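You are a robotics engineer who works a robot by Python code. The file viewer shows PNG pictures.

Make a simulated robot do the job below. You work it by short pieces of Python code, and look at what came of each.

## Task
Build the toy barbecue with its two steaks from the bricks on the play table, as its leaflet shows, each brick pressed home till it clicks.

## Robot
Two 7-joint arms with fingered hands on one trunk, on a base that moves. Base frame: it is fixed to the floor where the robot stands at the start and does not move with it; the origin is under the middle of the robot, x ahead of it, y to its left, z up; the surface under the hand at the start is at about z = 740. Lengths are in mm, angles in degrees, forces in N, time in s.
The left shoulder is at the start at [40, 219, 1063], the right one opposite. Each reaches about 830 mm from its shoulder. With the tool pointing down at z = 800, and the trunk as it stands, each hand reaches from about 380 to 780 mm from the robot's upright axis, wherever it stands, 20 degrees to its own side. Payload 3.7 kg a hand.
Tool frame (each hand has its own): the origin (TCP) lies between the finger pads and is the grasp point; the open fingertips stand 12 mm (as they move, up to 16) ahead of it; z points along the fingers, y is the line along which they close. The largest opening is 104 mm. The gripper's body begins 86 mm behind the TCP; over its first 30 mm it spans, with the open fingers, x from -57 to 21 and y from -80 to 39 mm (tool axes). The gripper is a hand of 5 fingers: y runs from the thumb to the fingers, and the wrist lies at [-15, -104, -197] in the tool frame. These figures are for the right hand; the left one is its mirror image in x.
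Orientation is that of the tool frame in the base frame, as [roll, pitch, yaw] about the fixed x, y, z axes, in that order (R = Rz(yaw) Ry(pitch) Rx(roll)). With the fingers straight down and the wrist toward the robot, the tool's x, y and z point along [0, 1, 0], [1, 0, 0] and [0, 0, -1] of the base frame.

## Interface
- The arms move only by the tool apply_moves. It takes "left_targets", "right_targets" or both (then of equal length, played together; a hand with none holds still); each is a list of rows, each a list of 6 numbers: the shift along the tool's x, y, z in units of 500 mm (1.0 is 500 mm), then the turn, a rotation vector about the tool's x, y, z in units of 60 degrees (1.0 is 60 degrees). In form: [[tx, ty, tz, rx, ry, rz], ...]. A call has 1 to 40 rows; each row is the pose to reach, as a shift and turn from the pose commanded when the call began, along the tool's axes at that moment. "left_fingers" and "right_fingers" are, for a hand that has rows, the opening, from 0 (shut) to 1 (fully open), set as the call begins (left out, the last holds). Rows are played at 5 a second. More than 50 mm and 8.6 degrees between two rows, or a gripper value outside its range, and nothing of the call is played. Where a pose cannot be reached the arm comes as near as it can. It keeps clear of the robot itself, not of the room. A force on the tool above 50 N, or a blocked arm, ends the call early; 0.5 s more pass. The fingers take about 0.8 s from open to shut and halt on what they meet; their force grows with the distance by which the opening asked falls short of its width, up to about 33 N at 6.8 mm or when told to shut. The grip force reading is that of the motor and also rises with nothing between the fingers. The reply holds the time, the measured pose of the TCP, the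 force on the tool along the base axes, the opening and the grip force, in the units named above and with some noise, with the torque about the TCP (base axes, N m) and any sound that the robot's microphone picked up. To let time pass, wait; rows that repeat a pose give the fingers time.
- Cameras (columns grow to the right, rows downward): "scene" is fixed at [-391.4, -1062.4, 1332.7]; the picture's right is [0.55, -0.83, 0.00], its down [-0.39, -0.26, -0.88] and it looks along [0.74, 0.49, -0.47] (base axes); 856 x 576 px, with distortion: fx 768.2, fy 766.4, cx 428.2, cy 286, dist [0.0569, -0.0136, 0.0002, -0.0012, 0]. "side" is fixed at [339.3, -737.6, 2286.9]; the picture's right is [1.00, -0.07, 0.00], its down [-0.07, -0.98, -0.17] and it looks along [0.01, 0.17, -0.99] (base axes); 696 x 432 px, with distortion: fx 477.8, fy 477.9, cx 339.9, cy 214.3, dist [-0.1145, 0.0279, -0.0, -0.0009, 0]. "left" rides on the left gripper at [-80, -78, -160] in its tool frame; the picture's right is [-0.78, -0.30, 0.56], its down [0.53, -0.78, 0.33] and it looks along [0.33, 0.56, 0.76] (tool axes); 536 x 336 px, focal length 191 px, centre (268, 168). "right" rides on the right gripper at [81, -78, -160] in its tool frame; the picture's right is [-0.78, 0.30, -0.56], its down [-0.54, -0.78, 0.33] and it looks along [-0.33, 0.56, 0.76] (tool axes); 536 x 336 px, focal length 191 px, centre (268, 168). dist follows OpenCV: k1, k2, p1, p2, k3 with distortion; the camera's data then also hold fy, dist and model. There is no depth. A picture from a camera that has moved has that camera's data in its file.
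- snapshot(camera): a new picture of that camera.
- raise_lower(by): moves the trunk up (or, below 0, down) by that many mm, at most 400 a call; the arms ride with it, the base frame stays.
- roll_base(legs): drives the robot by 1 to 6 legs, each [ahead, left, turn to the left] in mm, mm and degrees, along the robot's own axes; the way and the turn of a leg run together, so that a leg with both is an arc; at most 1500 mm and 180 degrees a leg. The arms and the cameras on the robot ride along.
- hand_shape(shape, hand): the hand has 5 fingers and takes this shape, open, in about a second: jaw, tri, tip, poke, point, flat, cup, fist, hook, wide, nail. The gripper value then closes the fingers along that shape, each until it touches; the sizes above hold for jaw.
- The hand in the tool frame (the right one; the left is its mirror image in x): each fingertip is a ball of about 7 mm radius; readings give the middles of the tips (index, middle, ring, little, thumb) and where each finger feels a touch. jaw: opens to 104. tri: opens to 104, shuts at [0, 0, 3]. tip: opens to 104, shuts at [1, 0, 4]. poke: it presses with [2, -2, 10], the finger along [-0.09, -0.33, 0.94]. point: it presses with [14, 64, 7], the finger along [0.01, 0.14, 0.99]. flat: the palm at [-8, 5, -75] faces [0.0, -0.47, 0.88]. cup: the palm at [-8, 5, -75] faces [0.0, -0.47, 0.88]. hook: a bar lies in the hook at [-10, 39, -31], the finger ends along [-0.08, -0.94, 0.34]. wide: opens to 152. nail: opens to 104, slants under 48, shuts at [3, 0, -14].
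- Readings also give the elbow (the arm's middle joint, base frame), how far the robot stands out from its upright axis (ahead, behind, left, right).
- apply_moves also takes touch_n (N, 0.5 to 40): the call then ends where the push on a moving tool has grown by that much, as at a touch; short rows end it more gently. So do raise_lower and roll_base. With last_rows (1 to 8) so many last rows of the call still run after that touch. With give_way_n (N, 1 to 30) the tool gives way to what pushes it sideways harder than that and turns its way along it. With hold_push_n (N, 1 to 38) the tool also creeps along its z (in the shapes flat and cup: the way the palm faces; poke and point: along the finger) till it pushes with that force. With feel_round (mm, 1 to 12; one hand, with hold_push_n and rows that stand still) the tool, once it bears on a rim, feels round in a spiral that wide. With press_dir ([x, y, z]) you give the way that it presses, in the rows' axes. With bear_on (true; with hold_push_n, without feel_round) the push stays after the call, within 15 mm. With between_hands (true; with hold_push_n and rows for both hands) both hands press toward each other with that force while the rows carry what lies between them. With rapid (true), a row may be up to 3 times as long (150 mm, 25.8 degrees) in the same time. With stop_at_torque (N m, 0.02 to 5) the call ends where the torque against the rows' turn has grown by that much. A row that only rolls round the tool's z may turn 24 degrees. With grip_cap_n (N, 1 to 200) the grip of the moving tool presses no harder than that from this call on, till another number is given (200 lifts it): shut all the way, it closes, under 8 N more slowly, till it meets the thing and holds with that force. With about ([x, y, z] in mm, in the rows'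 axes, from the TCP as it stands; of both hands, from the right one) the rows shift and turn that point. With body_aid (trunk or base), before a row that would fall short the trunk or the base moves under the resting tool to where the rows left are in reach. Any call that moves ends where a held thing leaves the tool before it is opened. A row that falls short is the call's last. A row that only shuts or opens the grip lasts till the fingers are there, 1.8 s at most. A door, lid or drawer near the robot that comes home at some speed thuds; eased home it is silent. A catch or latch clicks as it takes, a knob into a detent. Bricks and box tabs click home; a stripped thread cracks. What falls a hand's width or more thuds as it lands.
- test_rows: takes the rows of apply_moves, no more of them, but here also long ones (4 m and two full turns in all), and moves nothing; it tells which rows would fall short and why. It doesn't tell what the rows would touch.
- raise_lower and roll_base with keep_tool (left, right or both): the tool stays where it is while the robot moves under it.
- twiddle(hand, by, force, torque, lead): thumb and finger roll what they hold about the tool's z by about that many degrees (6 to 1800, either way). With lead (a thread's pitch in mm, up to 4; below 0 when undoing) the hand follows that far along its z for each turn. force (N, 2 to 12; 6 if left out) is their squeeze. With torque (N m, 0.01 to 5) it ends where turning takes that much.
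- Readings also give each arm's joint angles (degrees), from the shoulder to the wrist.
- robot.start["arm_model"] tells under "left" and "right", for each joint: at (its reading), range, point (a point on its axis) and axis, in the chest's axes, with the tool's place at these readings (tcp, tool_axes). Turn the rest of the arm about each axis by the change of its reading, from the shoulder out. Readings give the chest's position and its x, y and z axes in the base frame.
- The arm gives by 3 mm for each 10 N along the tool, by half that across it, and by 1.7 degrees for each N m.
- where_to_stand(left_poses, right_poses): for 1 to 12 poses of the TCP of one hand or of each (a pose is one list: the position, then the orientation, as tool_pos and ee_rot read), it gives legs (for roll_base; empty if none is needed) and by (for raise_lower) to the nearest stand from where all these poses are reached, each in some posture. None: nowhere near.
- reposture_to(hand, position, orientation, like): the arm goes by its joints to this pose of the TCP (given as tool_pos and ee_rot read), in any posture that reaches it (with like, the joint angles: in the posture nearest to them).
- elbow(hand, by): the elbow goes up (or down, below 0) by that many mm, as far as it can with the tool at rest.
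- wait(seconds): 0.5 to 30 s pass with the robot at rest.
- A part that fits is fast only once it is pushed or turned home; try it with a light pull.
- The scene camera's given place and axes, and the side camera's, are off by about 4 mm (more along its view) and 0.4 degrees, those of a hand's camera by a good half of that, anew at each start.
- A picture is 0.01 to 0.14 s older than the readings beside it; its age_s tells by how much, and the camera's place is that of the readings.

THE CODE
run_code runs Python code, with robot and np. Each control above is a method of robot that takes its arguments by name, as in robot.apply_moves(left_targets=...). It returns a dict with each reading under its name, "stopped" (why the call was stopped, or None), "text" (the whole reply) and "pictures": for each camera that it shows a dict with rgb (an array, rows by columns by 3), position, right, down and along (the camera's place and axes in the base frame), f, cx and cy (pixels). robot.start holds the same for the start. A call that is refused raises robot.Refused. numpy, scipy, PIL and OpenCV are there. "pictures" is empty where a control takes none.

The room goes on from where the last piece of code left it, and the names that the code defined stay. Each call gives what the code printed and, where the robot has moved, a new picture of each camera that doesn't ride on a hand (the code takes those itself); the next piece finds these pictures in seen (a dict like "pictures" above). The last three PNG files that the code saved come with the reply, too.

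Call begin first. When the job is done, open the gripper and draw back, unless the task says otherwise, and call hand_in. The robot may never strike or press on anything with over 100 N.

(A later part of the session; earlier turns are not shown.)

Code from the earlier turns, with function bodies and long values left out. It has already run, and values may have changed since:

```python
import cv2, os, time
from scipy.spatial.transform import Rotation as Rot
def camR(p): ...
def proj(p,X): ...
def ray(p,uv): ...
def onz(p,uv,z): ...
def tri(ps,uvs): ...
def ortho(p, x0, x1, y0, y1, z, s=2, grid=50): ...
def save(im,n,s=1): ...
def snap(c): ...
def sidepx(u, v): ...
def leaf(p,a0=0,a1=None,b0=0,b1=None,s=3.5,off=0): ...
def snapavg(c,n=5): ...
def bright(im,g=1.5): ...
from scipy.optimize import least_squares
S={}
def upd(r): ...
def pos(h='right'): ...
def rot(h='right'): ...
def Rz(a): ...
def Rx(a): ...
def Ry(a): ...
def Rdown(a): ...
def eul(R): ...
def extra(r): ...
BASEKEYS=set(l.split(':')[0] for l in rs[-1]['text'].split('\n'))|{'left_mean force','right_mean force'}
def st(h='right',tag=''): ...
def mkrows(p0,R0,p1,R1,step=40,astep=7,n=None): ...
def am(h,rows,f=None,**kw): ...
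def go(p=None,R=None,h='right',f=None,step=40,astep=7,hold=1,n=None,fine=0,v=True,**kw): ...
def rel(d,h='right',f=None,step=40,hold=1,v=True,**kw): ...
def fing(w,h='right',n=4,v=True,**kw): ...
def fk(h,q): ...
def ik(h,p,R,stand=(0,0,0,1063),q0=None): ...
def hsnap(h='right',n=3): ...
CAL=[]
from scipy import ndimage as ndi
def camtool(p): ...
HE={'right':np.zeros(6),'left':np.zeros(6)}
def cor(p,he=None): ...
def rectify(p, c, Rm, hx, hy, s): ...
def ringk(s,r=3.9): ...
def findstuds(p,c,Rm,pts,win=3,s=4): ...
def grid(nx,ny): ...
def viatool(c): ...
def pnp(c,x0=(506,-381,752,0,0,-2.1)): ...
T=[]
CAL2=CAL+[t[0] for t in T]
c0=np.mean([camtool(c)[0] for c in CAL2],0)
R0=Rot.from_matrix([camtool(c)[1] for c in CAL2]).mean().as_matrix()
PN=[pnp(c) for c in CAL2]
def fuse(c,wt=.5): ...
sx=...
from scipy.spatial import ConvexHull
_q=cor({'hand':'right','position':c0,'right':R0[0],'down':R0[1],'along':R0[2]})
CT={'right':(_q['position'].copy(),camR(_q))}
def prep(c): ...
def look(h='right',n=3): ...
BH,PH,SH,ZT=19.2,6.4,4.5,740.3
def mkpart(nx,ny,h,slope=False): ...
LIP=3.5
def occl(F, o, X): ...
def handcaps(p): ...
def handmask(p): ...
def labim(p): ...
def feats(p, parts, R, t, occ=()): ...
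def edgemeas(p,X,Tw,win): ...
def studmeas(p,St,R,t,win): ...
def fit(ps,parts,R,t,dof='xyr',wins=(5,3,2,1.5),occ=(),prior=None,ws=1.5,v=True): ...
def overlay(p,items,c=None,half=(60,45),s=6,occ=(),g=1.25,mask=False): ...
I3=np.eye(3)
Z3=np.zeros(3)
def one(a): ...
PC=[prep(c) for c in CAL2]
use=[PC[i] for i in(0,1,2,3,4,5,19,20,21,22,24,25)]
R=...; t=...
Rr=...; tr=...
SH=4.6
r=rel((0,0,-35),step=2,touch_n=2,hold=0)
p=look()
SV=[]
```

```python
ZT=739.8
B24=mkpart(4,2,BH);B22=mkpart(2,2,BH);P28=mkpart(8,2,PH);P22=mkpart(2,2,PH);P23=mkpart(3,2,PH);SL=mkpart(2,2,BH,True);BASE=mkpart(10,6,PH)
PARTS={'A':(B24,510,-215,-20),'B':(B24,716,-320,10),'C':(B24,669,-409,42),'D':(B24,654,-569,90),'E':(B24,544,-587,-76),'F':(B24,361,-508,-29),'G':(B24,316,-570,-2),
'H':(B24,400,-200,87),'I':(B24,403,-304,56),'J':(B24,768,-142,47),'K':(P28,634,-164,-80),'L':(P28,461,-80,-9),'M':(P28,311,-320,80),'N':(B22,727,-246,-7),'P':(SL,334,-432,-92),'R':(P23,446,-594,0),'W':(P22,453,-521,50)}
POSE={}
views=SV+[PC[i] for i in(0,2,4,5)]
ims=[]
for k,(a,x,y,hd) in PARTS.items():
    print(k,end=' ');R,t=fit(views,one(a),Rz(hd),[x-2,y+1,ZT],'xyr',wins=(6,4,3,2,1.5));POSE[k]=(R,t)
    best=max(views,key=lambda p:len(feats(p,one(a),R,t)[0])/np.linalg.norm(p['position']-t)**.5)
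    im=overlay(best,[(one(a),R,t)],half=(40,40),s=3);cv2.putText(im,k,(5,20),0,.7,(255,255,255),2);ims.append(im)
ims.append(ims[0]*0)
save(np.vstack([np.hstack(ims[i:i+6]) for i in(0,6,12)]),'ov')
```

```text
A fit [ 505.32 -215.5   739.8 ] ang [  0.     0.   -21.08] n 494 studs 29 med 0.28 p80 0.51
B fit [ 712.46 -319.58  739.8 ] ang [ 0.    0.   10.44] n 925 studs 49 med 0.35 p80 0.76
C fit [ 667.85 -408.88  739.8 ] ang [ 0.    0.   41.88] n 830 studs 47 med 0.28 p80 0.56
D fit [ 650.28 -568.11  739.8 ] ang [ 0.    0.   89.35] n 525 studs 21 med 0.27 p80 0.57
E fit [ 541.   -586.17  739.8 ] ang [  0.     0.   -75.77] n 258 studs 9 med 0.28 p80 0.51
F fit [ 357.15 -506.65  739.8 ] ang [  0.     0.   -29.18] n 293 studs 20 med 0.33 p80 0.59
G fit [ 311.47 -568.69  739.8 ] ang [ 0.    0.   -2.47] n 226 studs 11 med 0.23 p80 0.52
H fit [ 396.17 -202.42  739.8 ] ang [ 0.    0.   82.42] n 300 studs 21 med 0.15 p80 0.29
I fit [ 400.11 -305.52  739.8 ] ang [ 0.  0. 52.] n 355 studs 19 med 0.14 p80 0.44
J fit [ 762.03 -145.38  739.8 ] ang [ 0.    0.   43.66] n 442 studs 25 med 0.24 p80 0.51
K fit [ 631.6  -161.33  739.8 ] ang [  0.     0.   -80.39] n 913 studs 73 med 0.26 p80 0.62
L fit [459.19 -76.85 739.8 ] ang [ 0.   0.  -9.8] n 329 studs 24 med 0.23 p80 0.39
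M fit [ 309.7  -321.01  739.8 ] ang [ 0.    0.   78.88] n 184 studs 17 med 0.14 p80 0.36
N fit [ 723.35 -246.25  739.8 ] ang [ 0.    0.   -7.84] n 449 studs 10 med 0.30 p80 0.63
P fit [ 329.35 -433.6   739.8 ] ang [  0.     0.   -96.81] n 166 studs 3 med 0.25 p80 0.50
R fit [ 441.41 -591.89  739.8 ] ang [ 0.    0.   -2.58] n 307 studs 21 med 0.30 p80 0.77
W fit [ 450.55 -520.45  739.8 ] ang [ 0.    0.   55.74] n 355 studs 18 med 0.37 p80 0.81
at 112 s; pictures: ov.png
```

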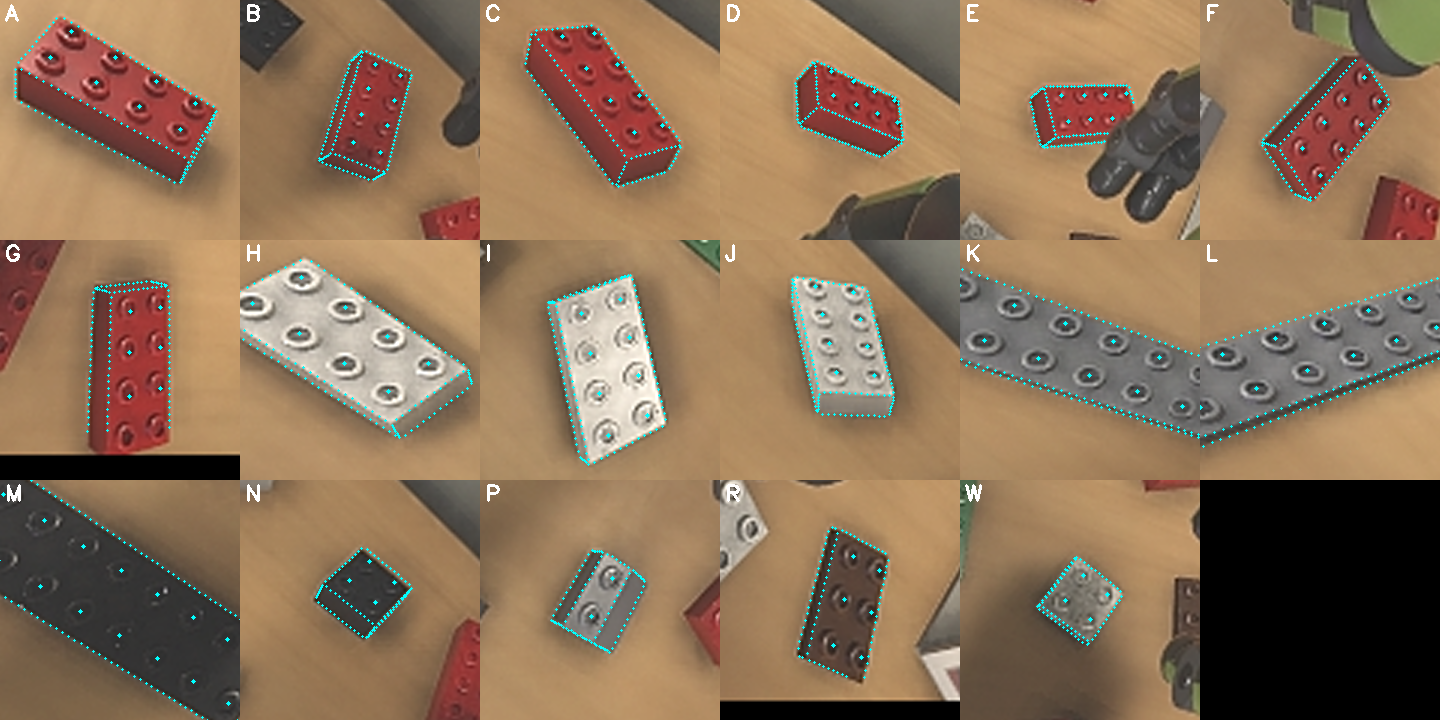

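```python
CM={}
def creset(h='right'): CM[h]=dict(p=pos(h),R=rot(h),v=.72)
creset('right');creset('left')
def am(h,rows,f=None,**kw):
    a={h+'_targets':[[float(x) for x in r] for r in rows]}
    if f is not None: a[h+'_fingers']=float(f)
    r=upd(robot.apply_moves(**a,**kw));c=CM[h];l=np.array(rows[-1],float)
    if r['stopped'] or any(k in kw for k in('hold_push_n','give_way_n','body_aid','about')): creset(h);return r
    c['p']=c['p']+c['R']@l[:3]*500;c['R']=c['R']@Rot.from_rotvec(np.radians(l[3:]*60)).as_matrix()
    if np.abs(l).max()>0 and np.linalg.norm(S[h+'_ft_force'])<2:
        e=pos(h)-c['p']
        if np.linalg.norm(e)>4.5: print('!! off by',e);creset(h);return r
        c['v']+=.02+(.002*np.linalg.norm(l[:3])*500)**2;k=c['v']/(c['v']+.72);c['p']=c['p']+k*e;c['v']*=1-k
        c['R']=Rot.from_matrix([c['R'],rot(h)]).mean([.7,.3]).as_matrix()
    return r
def go(p=None,R=None,h='right',f=None,step=40,astep=7,hold=1,n=None,v=True,**kw):
    c=CM[h];p=c['p'] if p is None else np.array(p,float);R=c['R'] if R is None else R
    rows=mkrows(c['p'],c['R'],p,R,step,astep,n);r=am(h,rows+[rows[-1]]*hold,f,**kw)
    if v or r['stopped']: st(h)
    return r
def rel(d,h='right',**kw): return go(CM[h]['p']+np.array(d,float),None,h,**kw)
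def extra(r): return [l for l in r['text'].split('\n') if l.split(':')[0] not in BASEKEYS and 'joints allow' not in l and l!=r['stopped']]
def hdg(R,col=0): return np.degrees(np.arctan2(R[1,col],R[0,col]))
def wrap(a,m=360): return (a+m/2)%m-m/2
def hover(k,ghead,zt,w,dz=45,off=(0,0),h='right',show=True):
    # ghead: rough heading of tool y; snapped to the part's axes
    a=PARTS[k][0];R,t=POSE[k];g=ghead+wrap(hdg(R)-ghead,90)
    tgt=np.r_[t[:2],zt]+R@np.r_[off,0]
    go(tgt+[0,0,dz],Rdown(g),h,f=w/104,hold=2,v=False);p1=look(h)
    go(tgt+[0,0,dz-20],Rdown(g),h,hold=2,v=False);p2=look(h)
    R,t=fit([p1,p2],one(a),R,t,'xyr',wins=(4,3,2,1.5));POSE[k]=(R,t)
    if show: save(np.hstack([overlay(p,[(one(a),R,t)]) for p in(p1,p2)]),'ov')
    g=ghead+wrap(hdg(R)-ghead,90);return np.r_[t[:2],zt]+R@np.r_[off,0],Rdown(g)
go((450,-450,860),Rdown(-15),v=False)
tg,Rg=hover('F',-29,ZT+18,84,dz=50);print(tg,S['right_elbow'])
go(tg,Rg,step=8,touch_n=4)
save(overlay(look(),[(one(B24),*POSE['F'])]),'ov2')
```

```text
fit [ 358.06 -507.29  739.8 ] ang [  0.     0.   -29.69] n 246 studs 15 med 0.18 p80 0.43
[ 358.06 -507.29  757.8 ] [28.8, -525.2, 1152.8]
 t118.1 r [359.1, -508.3, 754.9] hd-29.8 [-180.0, -0.1] F [0.4, 0.0, 0.1] w 84.3 g 0.0
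at 118 s; pictures: scene, side, ov.png, ov2.png
```

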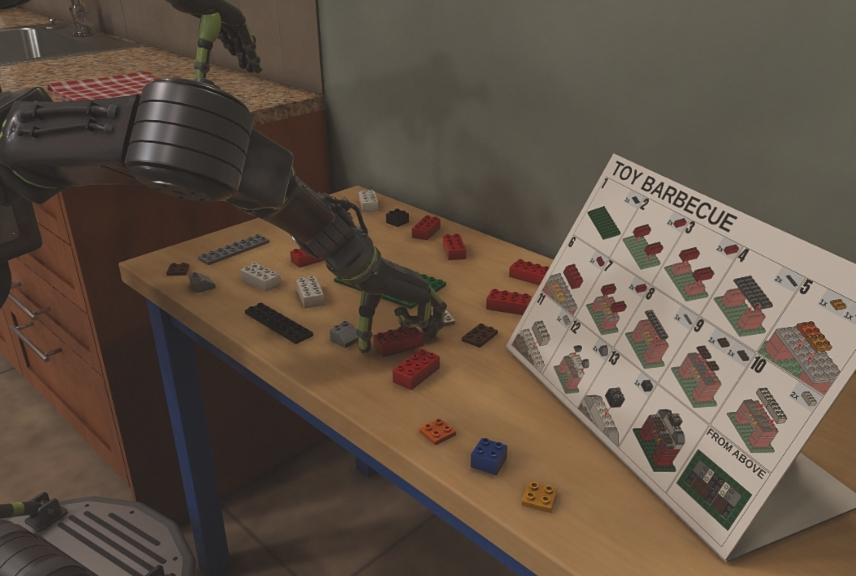

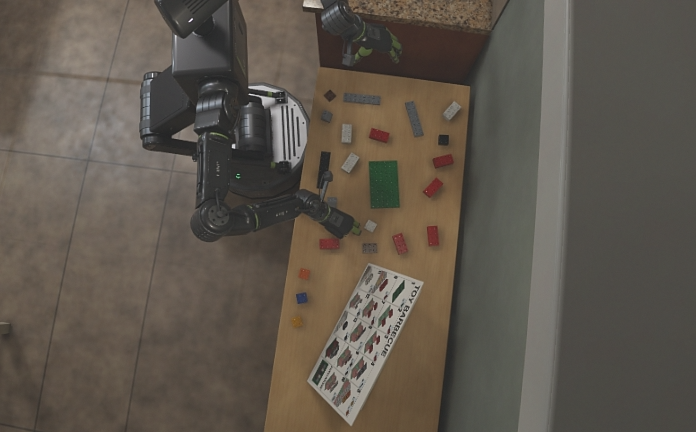

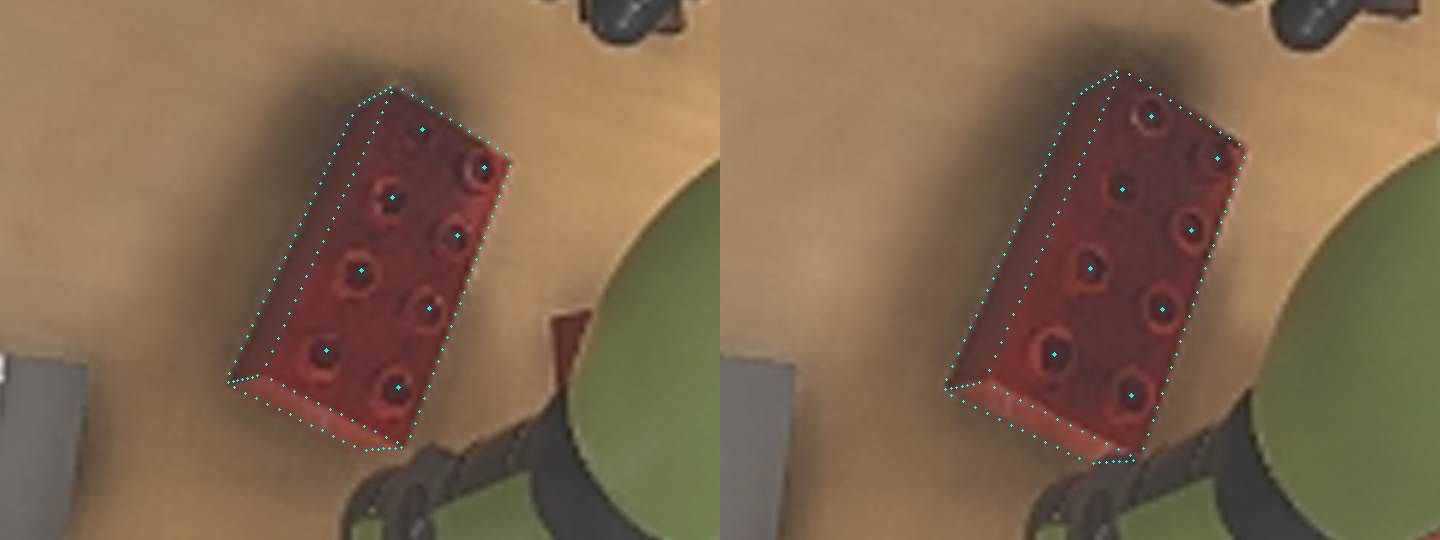

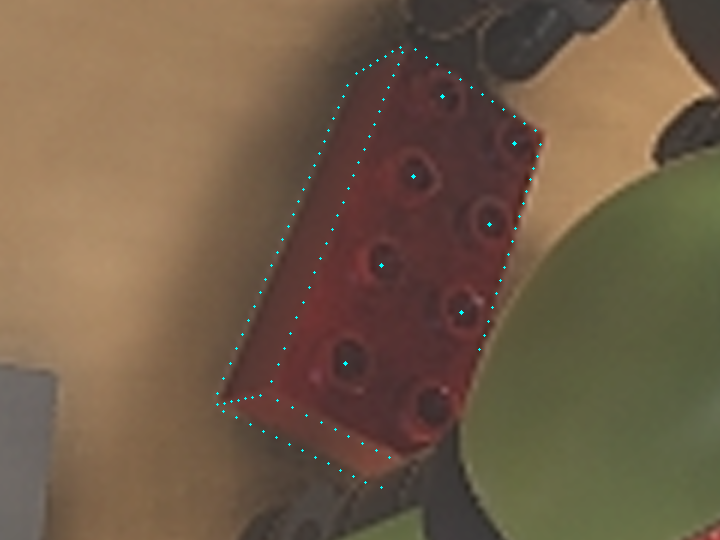

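```python
upd(robot.wait(seconds=.5));st();print(CM['right']['p'],look()['tp'])
go(tg,Rg,hold=3);p=look();print(p['tp'])
Rf,tf=fit(p,one(B24),*POSE['F'],'xyzr',wins=(3,2,1.5))
r=fing(0,n=6);print(r['text'])
def inhand(p,R,t): return p['tR'].T@R,p['tR'].T@(t-p['tp'])
def world(p,H): return p['tR']@H[0],p['tp']+p['tR']@H[1]
p=look();R,t=fit(p,one(B24),*POSE['F'],'xyzabr',wins=(4,3,2,1.5),prior=[3,3,2,2,2,4]);H=inhand(p,R,t);print(H[1]);i1=overlay(p,[(one(B24),R,t)])
rel((0,0,50),step=12,hold=2)
p=look();R,t=fit(p,one(B24),*world(p,H),'xyzabr',wins=(4,3,2,1.5),prior=[3,3,2,3,3,4]);H=inhand(p,R,t);print(H[1],S['right_fingertips'])
save(np.hstack([i1,overlay(p,[(one(B24),R,t)])]),'ov')
```

```text
t118.6 r [359.1, -508.2, 755.1] hd-29.9 [-180.0, -0.1] F [0.01, -0.06, 0.23] w 84.3 g 0.1  
[ 358.32 -507.55  757.07] [ 359.67 -507.3   755.25]
 t119.4 r [359.1, -508.2, 755.1] hd-29.9 [-180.0, -0.1] F [-0.18, -0.38, -0.02] w 84.3 g 0.1  
[ 359.67 -507.36  755.25]
fit [ 358.59 -509.15  738.22] ang [  0.     0.   -29.54] n 98 studs 6 med 0.09 p80 0.17
 t121.7 r [359.2, -508.2, 755.2] hd-29.9 [-180.0, -0.1] F [0.17, 0.08, 0.15] w 49.0 g 33.3  ['right_touch: [[7.5, 32.1, 4.3], [-8.7, 32.7, 3.4], -, -, [0.0, -31.7, 2.6]]']
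time: 121.7
left_tool_pos: [482.6, -92.1, 1049.8]
left_ee_rot: [-179.9, -0.1, 90.1]
left_ft_force: [0.5, 0.3, 0.3]
left_mean force: [0.1, -0.12, 0.09]
left_wrist_torque: [0.0, 0.0, 0.03]
left_grip_width: 103.5
left_grasp_force: 0.0
left_shape: jaw
left_fingertips: [[-6.4, 56.9, 2.9], [11.7, 59.1, 3.9], [27.4, 59.5, -0.3], [42.6, 56.2, -19.1], [0.0, -59.4, 1.8]]
left_joint angles: [113.1, 1.8, -83.4, 82.9, -104.5, 94.2, -100.1]
left_elbow: [326.4, 210.9, 1192.1]
right_tool_pos: [359.2, -508.2, 755.2]
right_ee_rot: [-180.0, -0.1, 60.1]
right_ft_force: [0.0, 0.2, -0.1]
right_mean force: [0.17, 0.08, 0.15]
right_wrist_torque: [0.03, 0.02, 0.0]
right_grip_width: 49.0
right_grasp_force: 33.3
right_shape: tri
right_fingertips: [[8.0, 36.5, 3.9], [-9.1, 36.0, 4.1], [-24.2, -7.3, -63.3], [-35.1, -7.8, -69.2], [0.0, -35.6, 3.8]]
right_touch: [[7.5, 32.1, 4.3], [-8.7, 32.7, 3.4], -, -, [0.0, -31.7, 2.6]]
right_joint angles: [17.2, 104.3, -52.0, 118.2, 38.0, -38.6, 85.6]
right_elbow: [34.5, -533.1, 1129.3]
right joints allow a turn about the tool's z of: [120.0, -360.0]
trunk travel left (down, up): [-306.0, 166.0]
robot x, y, heading: [-5.0, 4.6, -0.1]
stands out: [559.0, 397.0, 274.0, 598.0]
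chest position: [0.0, -2.3, 1065.5]
chest axes: [[1.0, 0.0, -0.0009], [0.0, 1.0, 0.0025], [0.0009, -0.0025, 1.0]]
fit [ 358.56 -509.58  738.14] ang [ -0.63  -0.42 -30.01] n 71 studs 5 med 0.05 p80 0.13
[-2.57  0.11 17.23]
 t123.2 r [358.4, -505.8, 807.9] hd-29.9 [179.9, -0.1] F [0.08, -0.51, 0.06] w 49.1 g 32.4  ['right_touch: [[8.2, 31.6, 3.4], [-9.4, 31.9, 4.0], -, -, [0.8, -31.5, 3.4]]']
fit [ 357.57 -509.03  790.48] ang [ -0.34  -0.6  -29.9 ] n 79 studs 4 med 0.07 p80 0.12
[-2.8   0.34 17.71] [[8.4, 34.8, 4.4], [-9.1, 36.0, 4.1], [-25.0, -4.4, -65.4], [-37.1, -5.2, -69.8], [0.0, -35.6, 3.8]]
at 123 s; pictures: scene, side, ov.png
```

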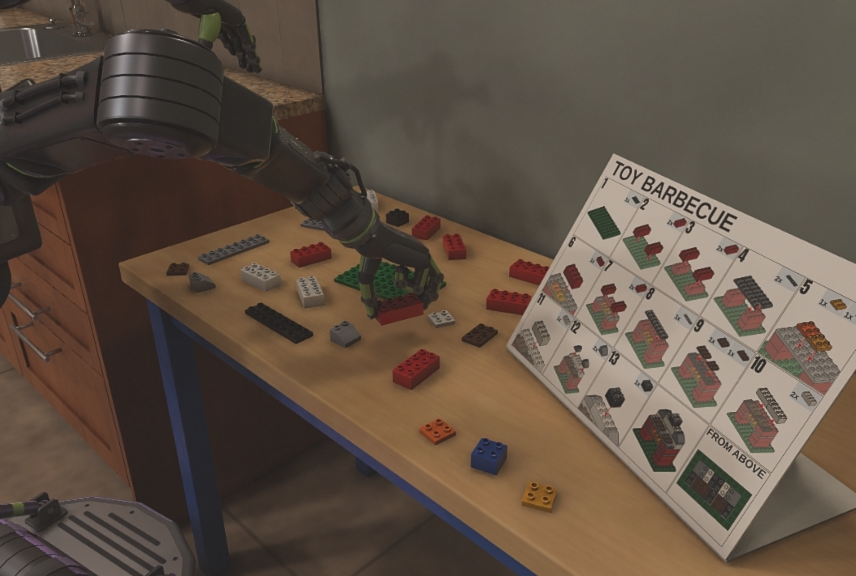

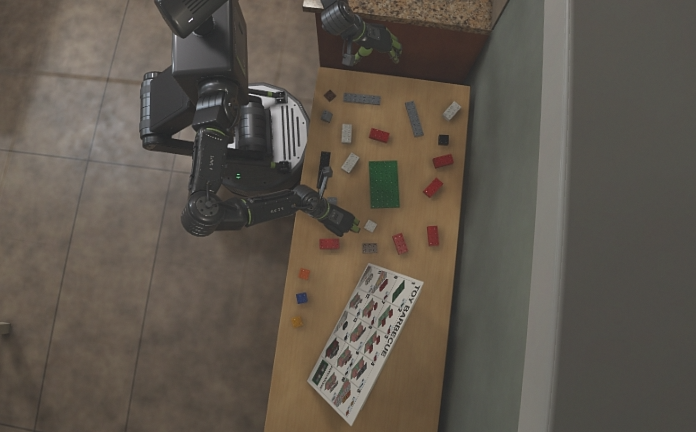

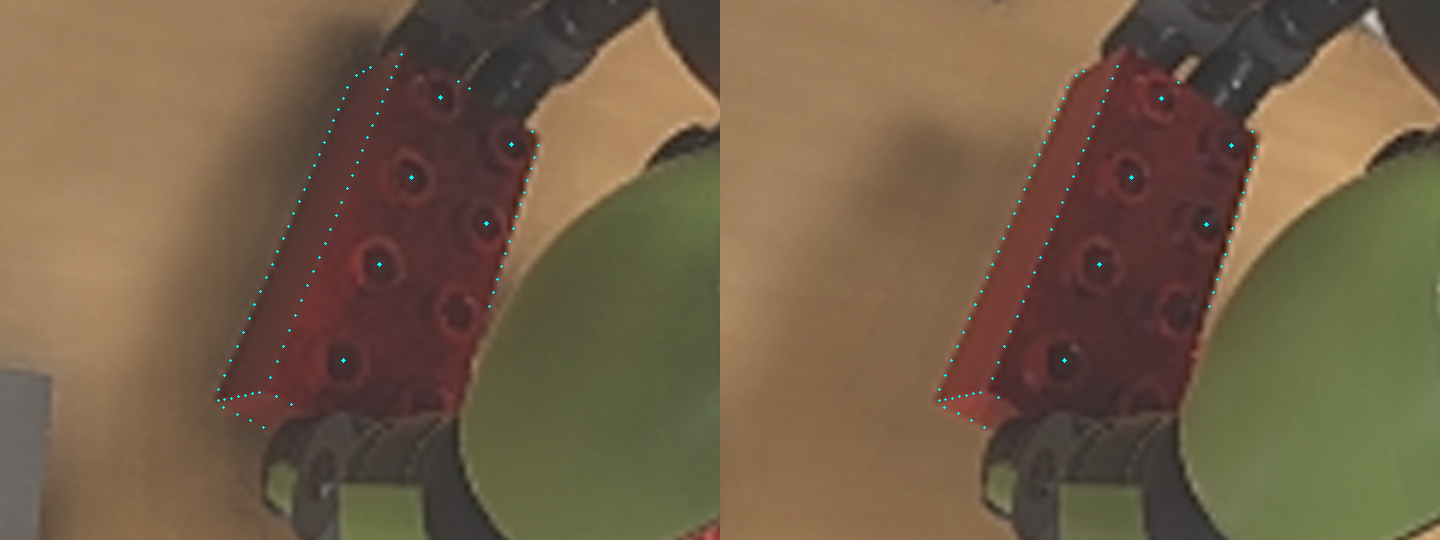

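```python
EB=0.
_edgemeas0=edgemeas
def edgemeas(p,X,Tw,win):
    u,n,w=_edgemeas0(p,X,Tw,win);Lm=labim(p)[...,0]
    a=ndi.map_coordinates(Lm,(u+1.5*n)[:,::-1].T,order=1,mode='nearest');b=ndi.map_coordinates(Lm,(u-1.5*n)[:,::-1].T,order=1,mode='nearest')
    return u+n*(EB*np.clip((a-b)/(a+b+1e-3)*3,-1,1))[:,None],n,w
def cost(p,a,R,t):
    E,Tn,St=feats(p,one(a),R,t);u,n,w=edgemeas(p,E@R.T+t,Tn@R.T,1.5);e=((proj(p,E@R.T+t)-u)*n).sum(1)*w
    sm=studmeas(p,St,R,t,2);es=np.array([proj(p,x[0]@R.T+t)-x[1] for x in sm]).reshape(-1,2)
    return np.mean(np.log1p((e/.3)**2)),np.mean(np.log1p((es/.3)**2)) if len(es) else 0
for SH in(4.0,4.6,5.2):
  for EB in(0,.15,.3):
    b=mkpart(10,6,PH);rb=mkpart(4,2,BH);o=[];o2=[]
    for q in [PC[i] for i in(0,1,2,3,6,19,20)]:
        R,t=fit(q,one(b),Rz(87.6),[507,-383.4,ZT],'xyzr',wins=(2,1.5),v=False);o.append(np.r_[t,cost(q,b,R,t)])
    for q,k in [(PC[0],'C'),(PC[1],'C'),(PC[1],'B'),(PC[2],'C'),(PC[4],'A'),(SV[2],'A'),(SV[3],'A'),(SV[1],'F'),(SV[1],'G')]:
        R,t=fit(q,one(rb),*POSE[k],'xyzr',wins=(2,1.5),v=False);o2.append(np.r_[t[2],cost(q,rb,R,t)])
    print(SH,EB,np.round(np.mean(o,0),3).tolist(),np.round(np.mean(o2,0),3).tolist(),np.std(o2,0)[0].round(2))
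```

```text
4.0 0 [507.017, -383.384, 739.867, 0.398, 0.416] [738.382, 0.476, 0.494] 0.49
4.0 0.15 [506.995, -383.391, 740.05, 0.392, 0.363] [739.604, 0.431, 0.418] 0.71
4.0 0.3 [506.97, -383.398, 740.228, 0.396, 0.32] [740.73, 0.416, 0.352] 0.89
4.6 0 [506.976, -383.378, 739.737, 0.387, 0.288] [738.281, 0.473, 0.352] 0.41
4.6 0.15 [506.955, -383.388, 739.898, 0.385, 0.273] [739.465, 0.429, 0.3] 0.63
4.6 0.3 [506.93, -383.4, 740.061, 0.397, 0.271] [740.553, 0.412, 0.273] 0.82
5.2 0 [506.93, -383.383, 739.575, 0.419, 0.288] [738.114, 0.473, 0.473] 0.36
5.2 0.15 [506.916, -383.394, 739.734, 0.431, 0.316] [739.224, 0.433, 0.468] 0.56
5.2 0.3 [506.902, -383.406, 739.902, 0.447, 0.356] [740.313, 0.415, 0.502] 0.74
at 123 s; pictures: none, as the robot has not moved
```

```python
SH=4.6;EB=.2
SLOT={'2a':(B24,-48,0,6.4,90),'2b':(B24,48,0,6.4,90),'3a':(B24,-48,0,25.6,90),'3b':(B24,48,0,25.6,90),'4f':(P28,0,-16,44.8,0),'4b':(P28,0,16,44.8,0),
'5o':(P22,-16,-16,51.2,0),'5y':(P22,16,-16,51.2,0),'6':(B24,0,16,51.2,0),'7a':(B24,-48,0,51.2,90),'7b':(B24,48,0,51.2,90),'8':(P28,0,-16,70.4,0),
'9a':(P23,-24,-16,76.8,0),'9b':(P22,32,-16,76.8,0),'10a':(B24,-32,16,70.4,0),'10b':(B24,32,16,70.4,0),'11':(B24,0,16,89.6,0),'12a':(SL,-48,16,89.6,180),'12b':(SL,48,16,89.6,0),'13':(B22,0,16,108.8,0)}
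DONE=[]
def slotp(s): a,x,y,z,r=SLOT[s];return (a,Rz(r),np.array([x,y,z],float))
def asm(): return one(BASE)+[slotp(s) for s in DONE]
AS=[Rz(-92.42),np.array([506.95,-383.4,ZT])]
def slotw(s,A=None): A=A or AS;a,R,t=slotp(s);return A[0]@R,A[0]@t+A[1]
def sym(a): return 360 if a is SL else (90 if a['nx']==a['ny'] else 180)
def toolfor(s,H,dz,A=None,ghead=0,d=(0,0)):
    R,t=slotw(s,A);a=SLOT[s][0];c=[R@Rz(k)@H[0].T for k in range(0,360,sym(a))]
    Rt=min(c,key=lambda r:abs(wrap(hdg(r,1)-ghead)));return t+[0,0,dz]+(A or AS)[0]@np.r_[d,0]-Rt@H[1],Rt
def measure(s,H,h='right',refit=True,v=True,p=None,prior=[.5,.5,.5,.7,.7,1]):
    # held part against its slot, both in one picture; error in the model's axes
    p=p or look(h);a=SLOT[s][0];Rh,th=world(p,H)
    A=fit(p,asm(),*AS,'xyzr',wins=(3,2,1.5),occ=[(a,Rh,th)],v=v)
    if refit: Rh,th=fit(p,one(a),Rh,th,'xyzabr',wins=(2,1.5),prior=prior,occ=[(b,A[0]@R_,A[0]@t_+A[1]) for b,R_,t_ in asm()],v=v)
    R,t=slotw(s,A);e=A[0].T@(th-t);ea=wrap(hdg(Rh)-hdg(R),sym(a));tl=A[0].T@Rh[:,2]
    print(s,'err',e,'yaw %.2f'%ea,'lean',np.degrees(tl[:2]),'base',A[1],'%.2f'%hdg(A[0]))
    return dict(p=p,A=A,e=e,ea=ea,Rh=Rh,th=th,s=s)
def show(m,n='ov',**kw):
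    kw.setdefault('half',(75,55));kw.setdefault('s',6)
    im=overlay(m['p'],[(one(SLOT[m['s']][0]),m['Rh'],m['th']),(asm(),*m['A'])],**kw)
    if n: save(im,n)
    return im
def refitH(a,H,h='right',prior=[2,2,2,3,3,4],wins=(3,2,1.5),n='ov2'):
    p=look(h);R,t=fit(p,one(a),*world(p,H),'xyzabr',wins=wins,prior=prior);H=inhand(p,R,t);print('H',H[1],np.degrees(np.arcsin(H[0][:2,2])),'%.1f'%hdg(H[0]))
    if n: save(overlay(p,[(one(a),R,t)]),n)
    return H
H=refitH(B24,H,n=None)
q,Rq=toolfor('2a',H,40);go(q,Rq,hold=2)
q,Rq=toolfor('2a',H,14);go(q,Rq,hold=2,step=10);m=measure('2a',H)
q,Rq=toolfor('2a',H,8);go(q,Rq,hold=2,step=10);m=measure('2a',H);show(m)
```

```text
fit [ 357.49 -508.49  791.47] ang [ -0.42  -0.77 -29.87] n 81 studs 4 med 0.05 p80 0.09
H [-2.36  0.01 16.72] [ 0.52 -0.65] 89.9
 t125.3 r [510.6, -333.3, 801.1] hd-2.3 [-179.5, -0.3] F [0.36, 0.11, -0.29] w 48.7 g 32.9  ['right_touch: [[7.4, 32.4, 3.4], [-9.1, 32.2, 3.5], -, -, [0.0, -31.5, 2.9]]']
 t126.4 r [510.3, -332.0, 775.3] hd-2.2 [-179.5, -0.4] F [0.02, -0.21, 0.11] w 48.7 g 33.0  ['right_touch: [[7.8, 31.6, 3.0], [-8.7, 32.2, 4.2], -, -, [-0.1, -31.8, 3.3]]']
fit [ 507.01 -383.57  739.18] ang [  0.     0.   -92.27] n 213 studs 10 med 0.32 p80 0.76
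fit [ 510.46 -335.14  757.72] ang [-0.92 -0.41 -2.1 ] n 59 studs 5 med 0.09 p80 0.18
2a err [-0.53  1.52 12.14] yaw 0.17 lean [-0.92 -0.41] base [ 507.01 -383.57  739.18] -92.27
 t127.1 r [509.0, -334.1, 770.6] hd-2.3 [-179.5, -0.3] F [0.09, 0.19, 0.34] w 48.7 g 32.8  ['right_touch: [[8.0, 31.2, 4.2], [-8.9, 32.5, 3.9], -, -, [1.1, -32.1, 2.6]]']
fit [ 506.67 -383.77  739.61] ang [  0.     0.   -92.29] n 206 studs 10 med 0.36 p80 0.83
fit [ 509.42 -336.09  753.29] ang [-1.09 -0.37 -2.19] n 59 studs 5 med 0.07 p80 0.16
2a err [0.24 0.84 7.28] yaw 0.10 lean [-1.09 -0.38] base [ 506.67 -383.77  739.61] -92.29
at 127 s; pictures: scene, side, ov.png
```

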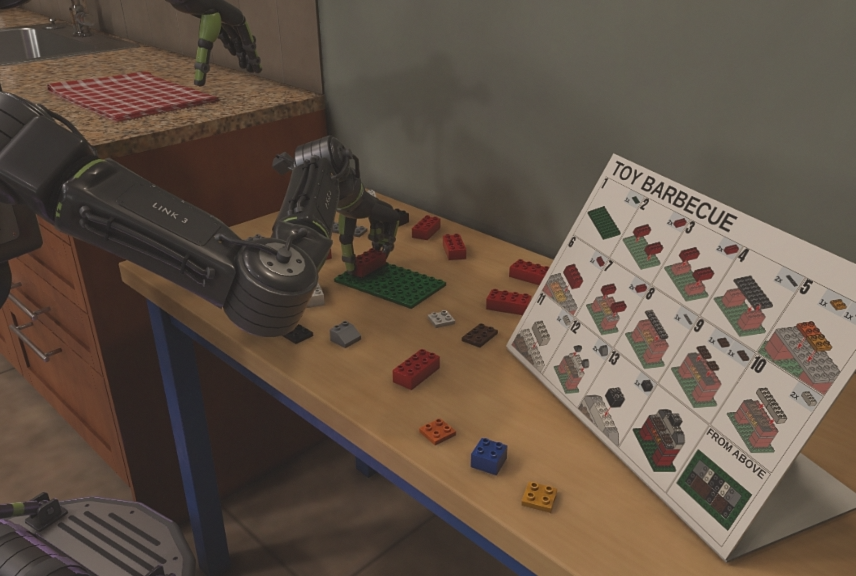

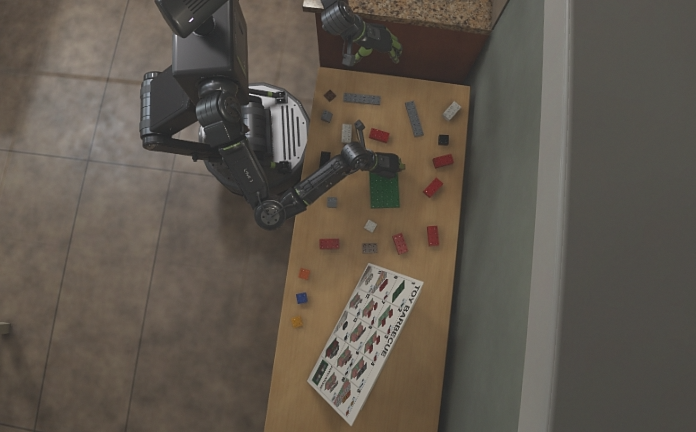

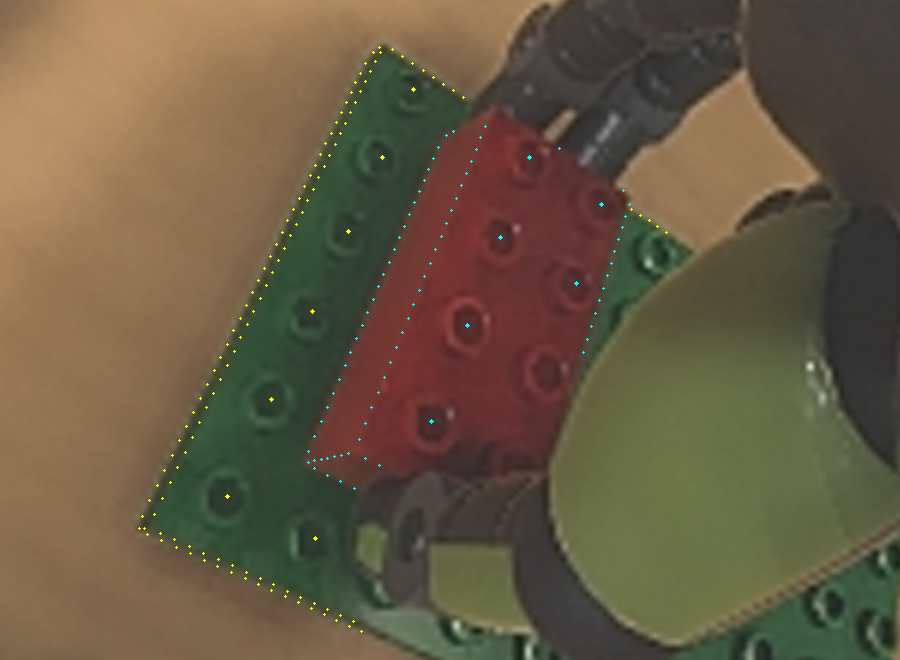

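```python
def align(s,H,dz=7,tol=.5,h='right',tries=5,d=(0,0),**kw):
    for i in range(tries):
        m=measure(s,H,h,v=False,**kw);e=m['e']-np.r_[d,dz]
        if np.abs(e[:2]).max()<tol and abs(e[2])<1.5 and abs(m['ea'])<.5: break
        if i==tries-1: break
        k=1 if np.abs(e).max()>2 else .7
        c=CM[h];go(c['p']-m['A'][0]@e*k,Rz(-m['ea']*.8)@c['R'],h,hold=2,step=10,v=False)
    return m
def push(n,rows=5,h='right',**kw):
    r=am(h,[[0]*6]*rows,hold_push_n=n,**kw);st(h,'push%g'%n);return r
m=align('2a',H)
r=push(4,8);m=measure('2a',H,v=False);show(m)
```

```text
2a err [0.25 0.82 7.29] yaw 0.08 lean [-1.14 -0.35] base [ 506.67 -383.78  739.58] -92.30
2a err [ 0.23 -0.03  7.54] yaw 0.92 lean [-1.24 -0.21] base [ 506.41 -383.36  740.21] -92.30
2a err [0.24 0.38 8.02] yaw 0.07 lean [-1.01 -0.21] base [ 507.37 -384.13  739.54] -92.36
push4 t130.4 r [509.1, -332.6, 765.4] hd-3.3 [-179.6, -0.5] F [-0.47, -0.01, 1.8] w 48.3 g 33.4  ['right_touch: [[8.4, 31.0, 4.1], [-8.7, 31.6, 3.6], -, -, [-2.1, -32.4, 3.7]]']
2a err [0.83 0.8  2.06] yaw 0.12 lean [-1.41 -0.29] base [ 506.09 -383.24  740.43] -92.12
at 130 s; pictures: scene, side, ov.png
```

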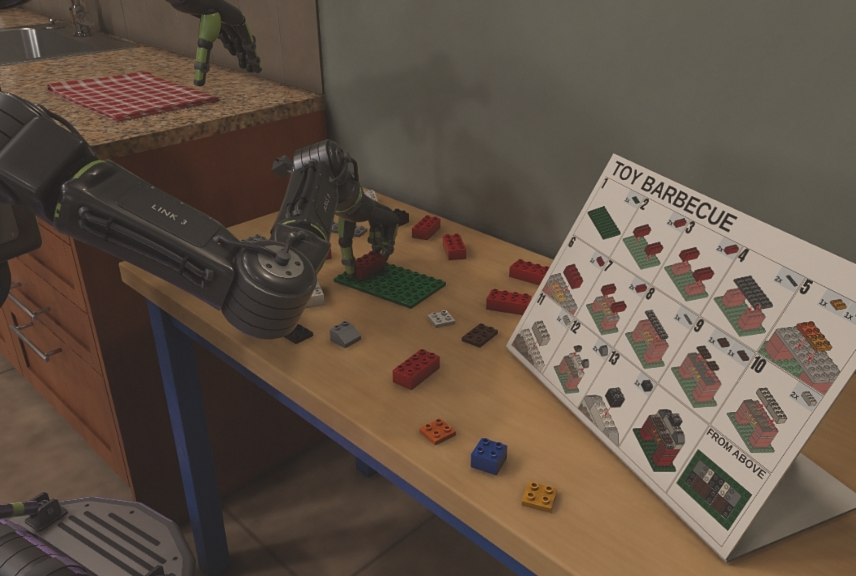

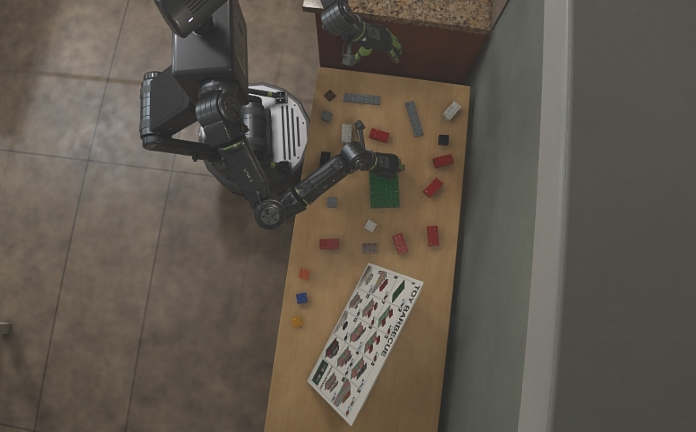

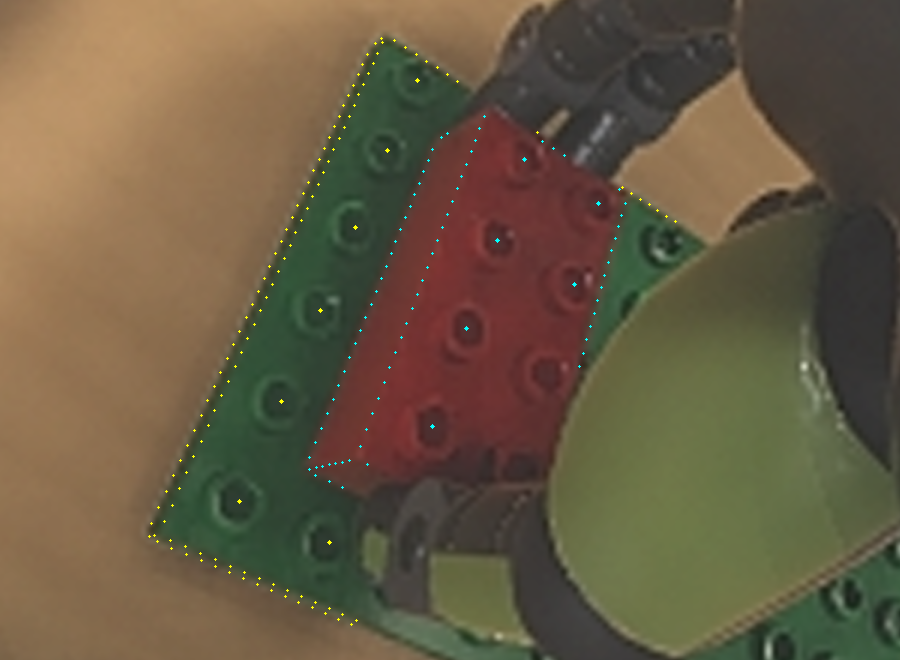

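```python
def clicked(r): return 'click' in r['text']
for n in (10,18,26,34):
    r=push(n,8);m=measure('2a',H,v=False,prior=[1,1,2,2,2,2])
    if clicked(r): break
show(m)
```

```text
push10 t132.2 r [509.1, -333.3, 764.9] hd-3.3 [-179.9, -0.5] F [-0.17, -1.17, 8.7] w 47.8 g 33.5  ['right_touch: [[8.7, 31.0, 4.0], [-8.3, 31.6, 4.8], -, -, [-0.2, -32.3, 3.7]]']
2a err [0.58 0.43 2.45] yaw 0.23 lean [-1.96 -0.64] base [ 506.6  -383.21  739.88] -92.26
push18 t134.0 r [508.2, -332.3, 765.0] hd-3.3 [179.8, -0.4] F [-1.87, -1.31, 16.28] w 47.9 g 32.6  ['right_touch: [[10.0, 31.3, 4.0], [-9.4, 31.0, 2.9], -, -, [-0.7, -33.5, 2.3]]']
2a err [0.69 0.56 1.96] yaw 0.28 lean [-2.66 -0.8 ] base [ 505.89 -383.28  739.9 ] -92.19
push26 t135.8 r [509.8, -331.7, 762.2] hd-3.3 [179.6, -0.5] F [-3.16, -1.25, 23.7] w 48.0 g 33.1  ['right_touch: [[9.3, 30.9, 5.2], [-9.6, 30.8, 2.8], -, -, [-0.3, -34.1, 3.6]]']
2a err [0.5  0.23 0.53] yaw 0.23 lean [-3.69 -0.82] base [ 506.73 -382.73  739.18] -92.22
push34 t137.6 r [510.3, -331.6, 762.1] hd-3.4 [179.5, -0.6] F [-3.82, -1.52, 32.44] w 48.0 g 32.9  ['right_touch: [[8.0, 31.3, 5.1], [-9.2, 30.2, 2.6], -, -, [0.0, -35.3, 4.6]]']
2a err [0.58 0.29 0.35] yaw 0.37 lean [-3.86 -0.82] base [ 506.68 -382.65  739.32] -92.27
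at 138 s; pictures: scene, side, ov.png
```

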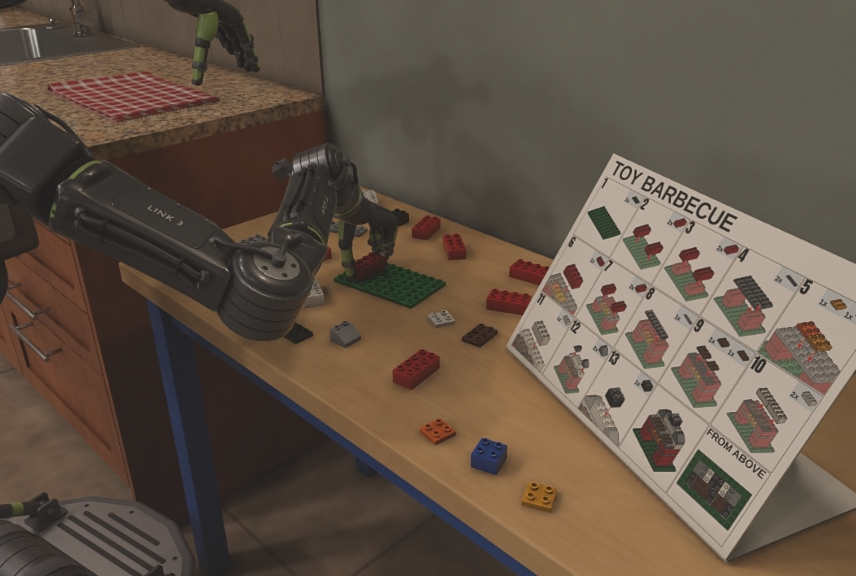

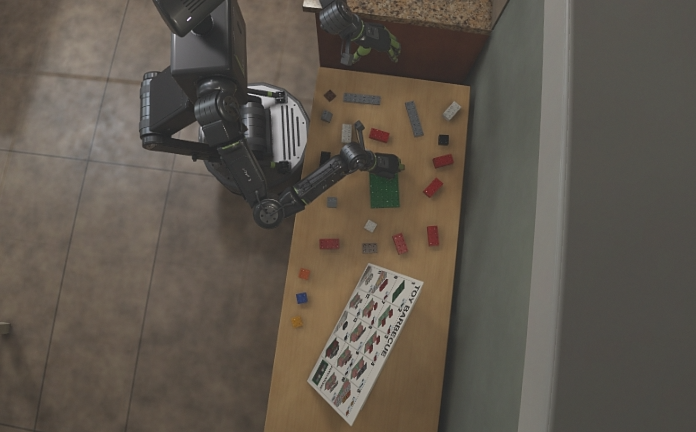

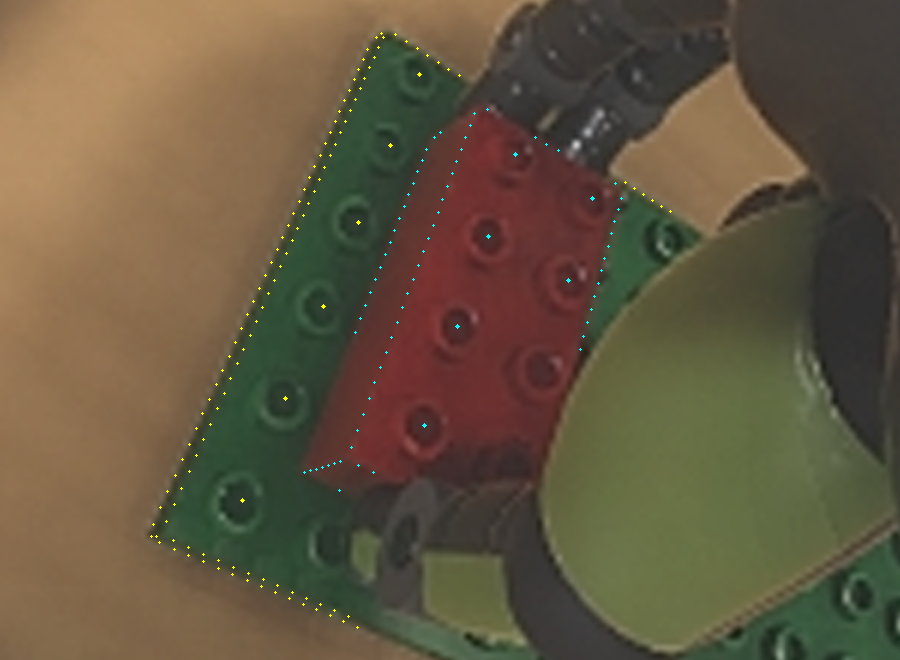

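```python
print(S['last']['text'].split('right_tool_pos')[1][:400])
r=push(2,8)
fing(80);rel((0,0,30),step=10)
def check(s,ps=None,h='right',n='ov',half=(75,55),sc=6,z0=1):
    # a part that lies on the model, against its slot
    ps=ps or [look(h)];a=SLOT[s][0];base=[x for x in [None]+DONE if x!=s];parts=one(BASE)+[slotp(x) for x in base[1:]]
    R,t=slotw(s);A=fit(ps,parts,*AS,'xyzr',wins=(3,2,1.5),occ=[(a,R,t)],v=False);R,t=slotw(s,A)
    oc=[(b,A[0]@R_,A[0]@t_+A[1]) for b,R_,t_ in parts]
    Rh,th=fit(ps,one(a),R,t+[0,0,z0],'xyzabr',wins=(3,2,1.5),prior=[1,1,3,4,4,2],occ=oc,v=False)
    print('check',s,'err',A[0].T@(th-t),'yaw %.2f'%wrap(hdg(Rh)-hdg(R),sym(a)),'lean',np.degrees((A[0].T@Rh[:,2])[:2]),'base',A[1],'%.2f'%hdg(A[0]))
    if n: save(np.hstack([overlay(p,[(one(a),Rh,th),(parts,*A)],half=half,s=sc) for p in ps[:2]]),n)
    return A,Rh,th
p1=look();go((540,-440,800),Rdown(0));p2=look()
check('2a',[p1],n=None);check('2a',[p2],n=None);check('2a',[p1,p2],half=(60,50))
ps=snapavg('scene',4);u=proj(ps,slotw('2a')[1]).astype(int);save(bright(ps['rgb'][u[1]-40:u[1]+25,u[0]-50:u[0]+50]),'sc',8)
```

```text
: [510.3, -331.6, 762.1]
right_ee_rot: [179.5, -0.6, 86.6]
right_ft_force: [-3.3, -1.0, 33.5]
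right_mean force: [-3.82, -1.52, 32.44]
right_wrist_torque: [0.02, 0.37, -0.01]
right_grip_width: 48.0
right_grasp_force: 32.9
right_shape: tri
right_fingertips: [[8.9, 34.5, 4.5], [-8.9, 34.6, 2.2], [-25.0, -4.4, -65.4], [-37.1, -5.2, -69.8], [-1.2, -36.8, 3.0]]
right_touch: [[8.0, 31.3, 5.1], [-9.2, 30.
push2 t139.6 r [509.3, -333.1, 762.2] hd-3.3 [-179.7, -0.3] F [-0.03, -0.78, 8.0] w 47.7 g 33.2  ['right_touch: [[9.0, 29.9, 4.5], [-9.5, 31.8, 3.6], -, -, [-1.1, -32.9, 2.5]]']
 t141.5 r [509.0, -332.4, 761.7] hd-3.4 [-179.3, -0.4] F [0.18, -0.01, 0.69] w 77.9 g 0.0  
 t142.6 r [508.7, -334.1, 790.6] hd-3.4 [-179.5, -0.4] F [0.0, -0.3, 2.2] w 77.9 g 0.2  
 t143.6 r [537.3, -439.3, 800.1] hd-0.1 [-179.8, -0.6] F [-0.1, 0.1, 0.2] w 77.9 g 0.1  
check 2a err [ 0.61  0.39 -0.  ] yaw 0.29 lean [-3.33 -0.84] base [ 505.4  -384.31  740.18] -91.90
check 2a err [-1.57  0.85 -1.04] yaw -0.44 lean [ 1.97 -3.33] base [ 505.66 -382.84  739.94] -91.89
check 2a err [ 0.96 -0.56  2.7 ] yaw -0.06 lean [-4.17 -0.11] base [ 505.62 -382.92  740.11] -91.88
at 144 s; pictures: scene, side, ov.png, sc.png
```

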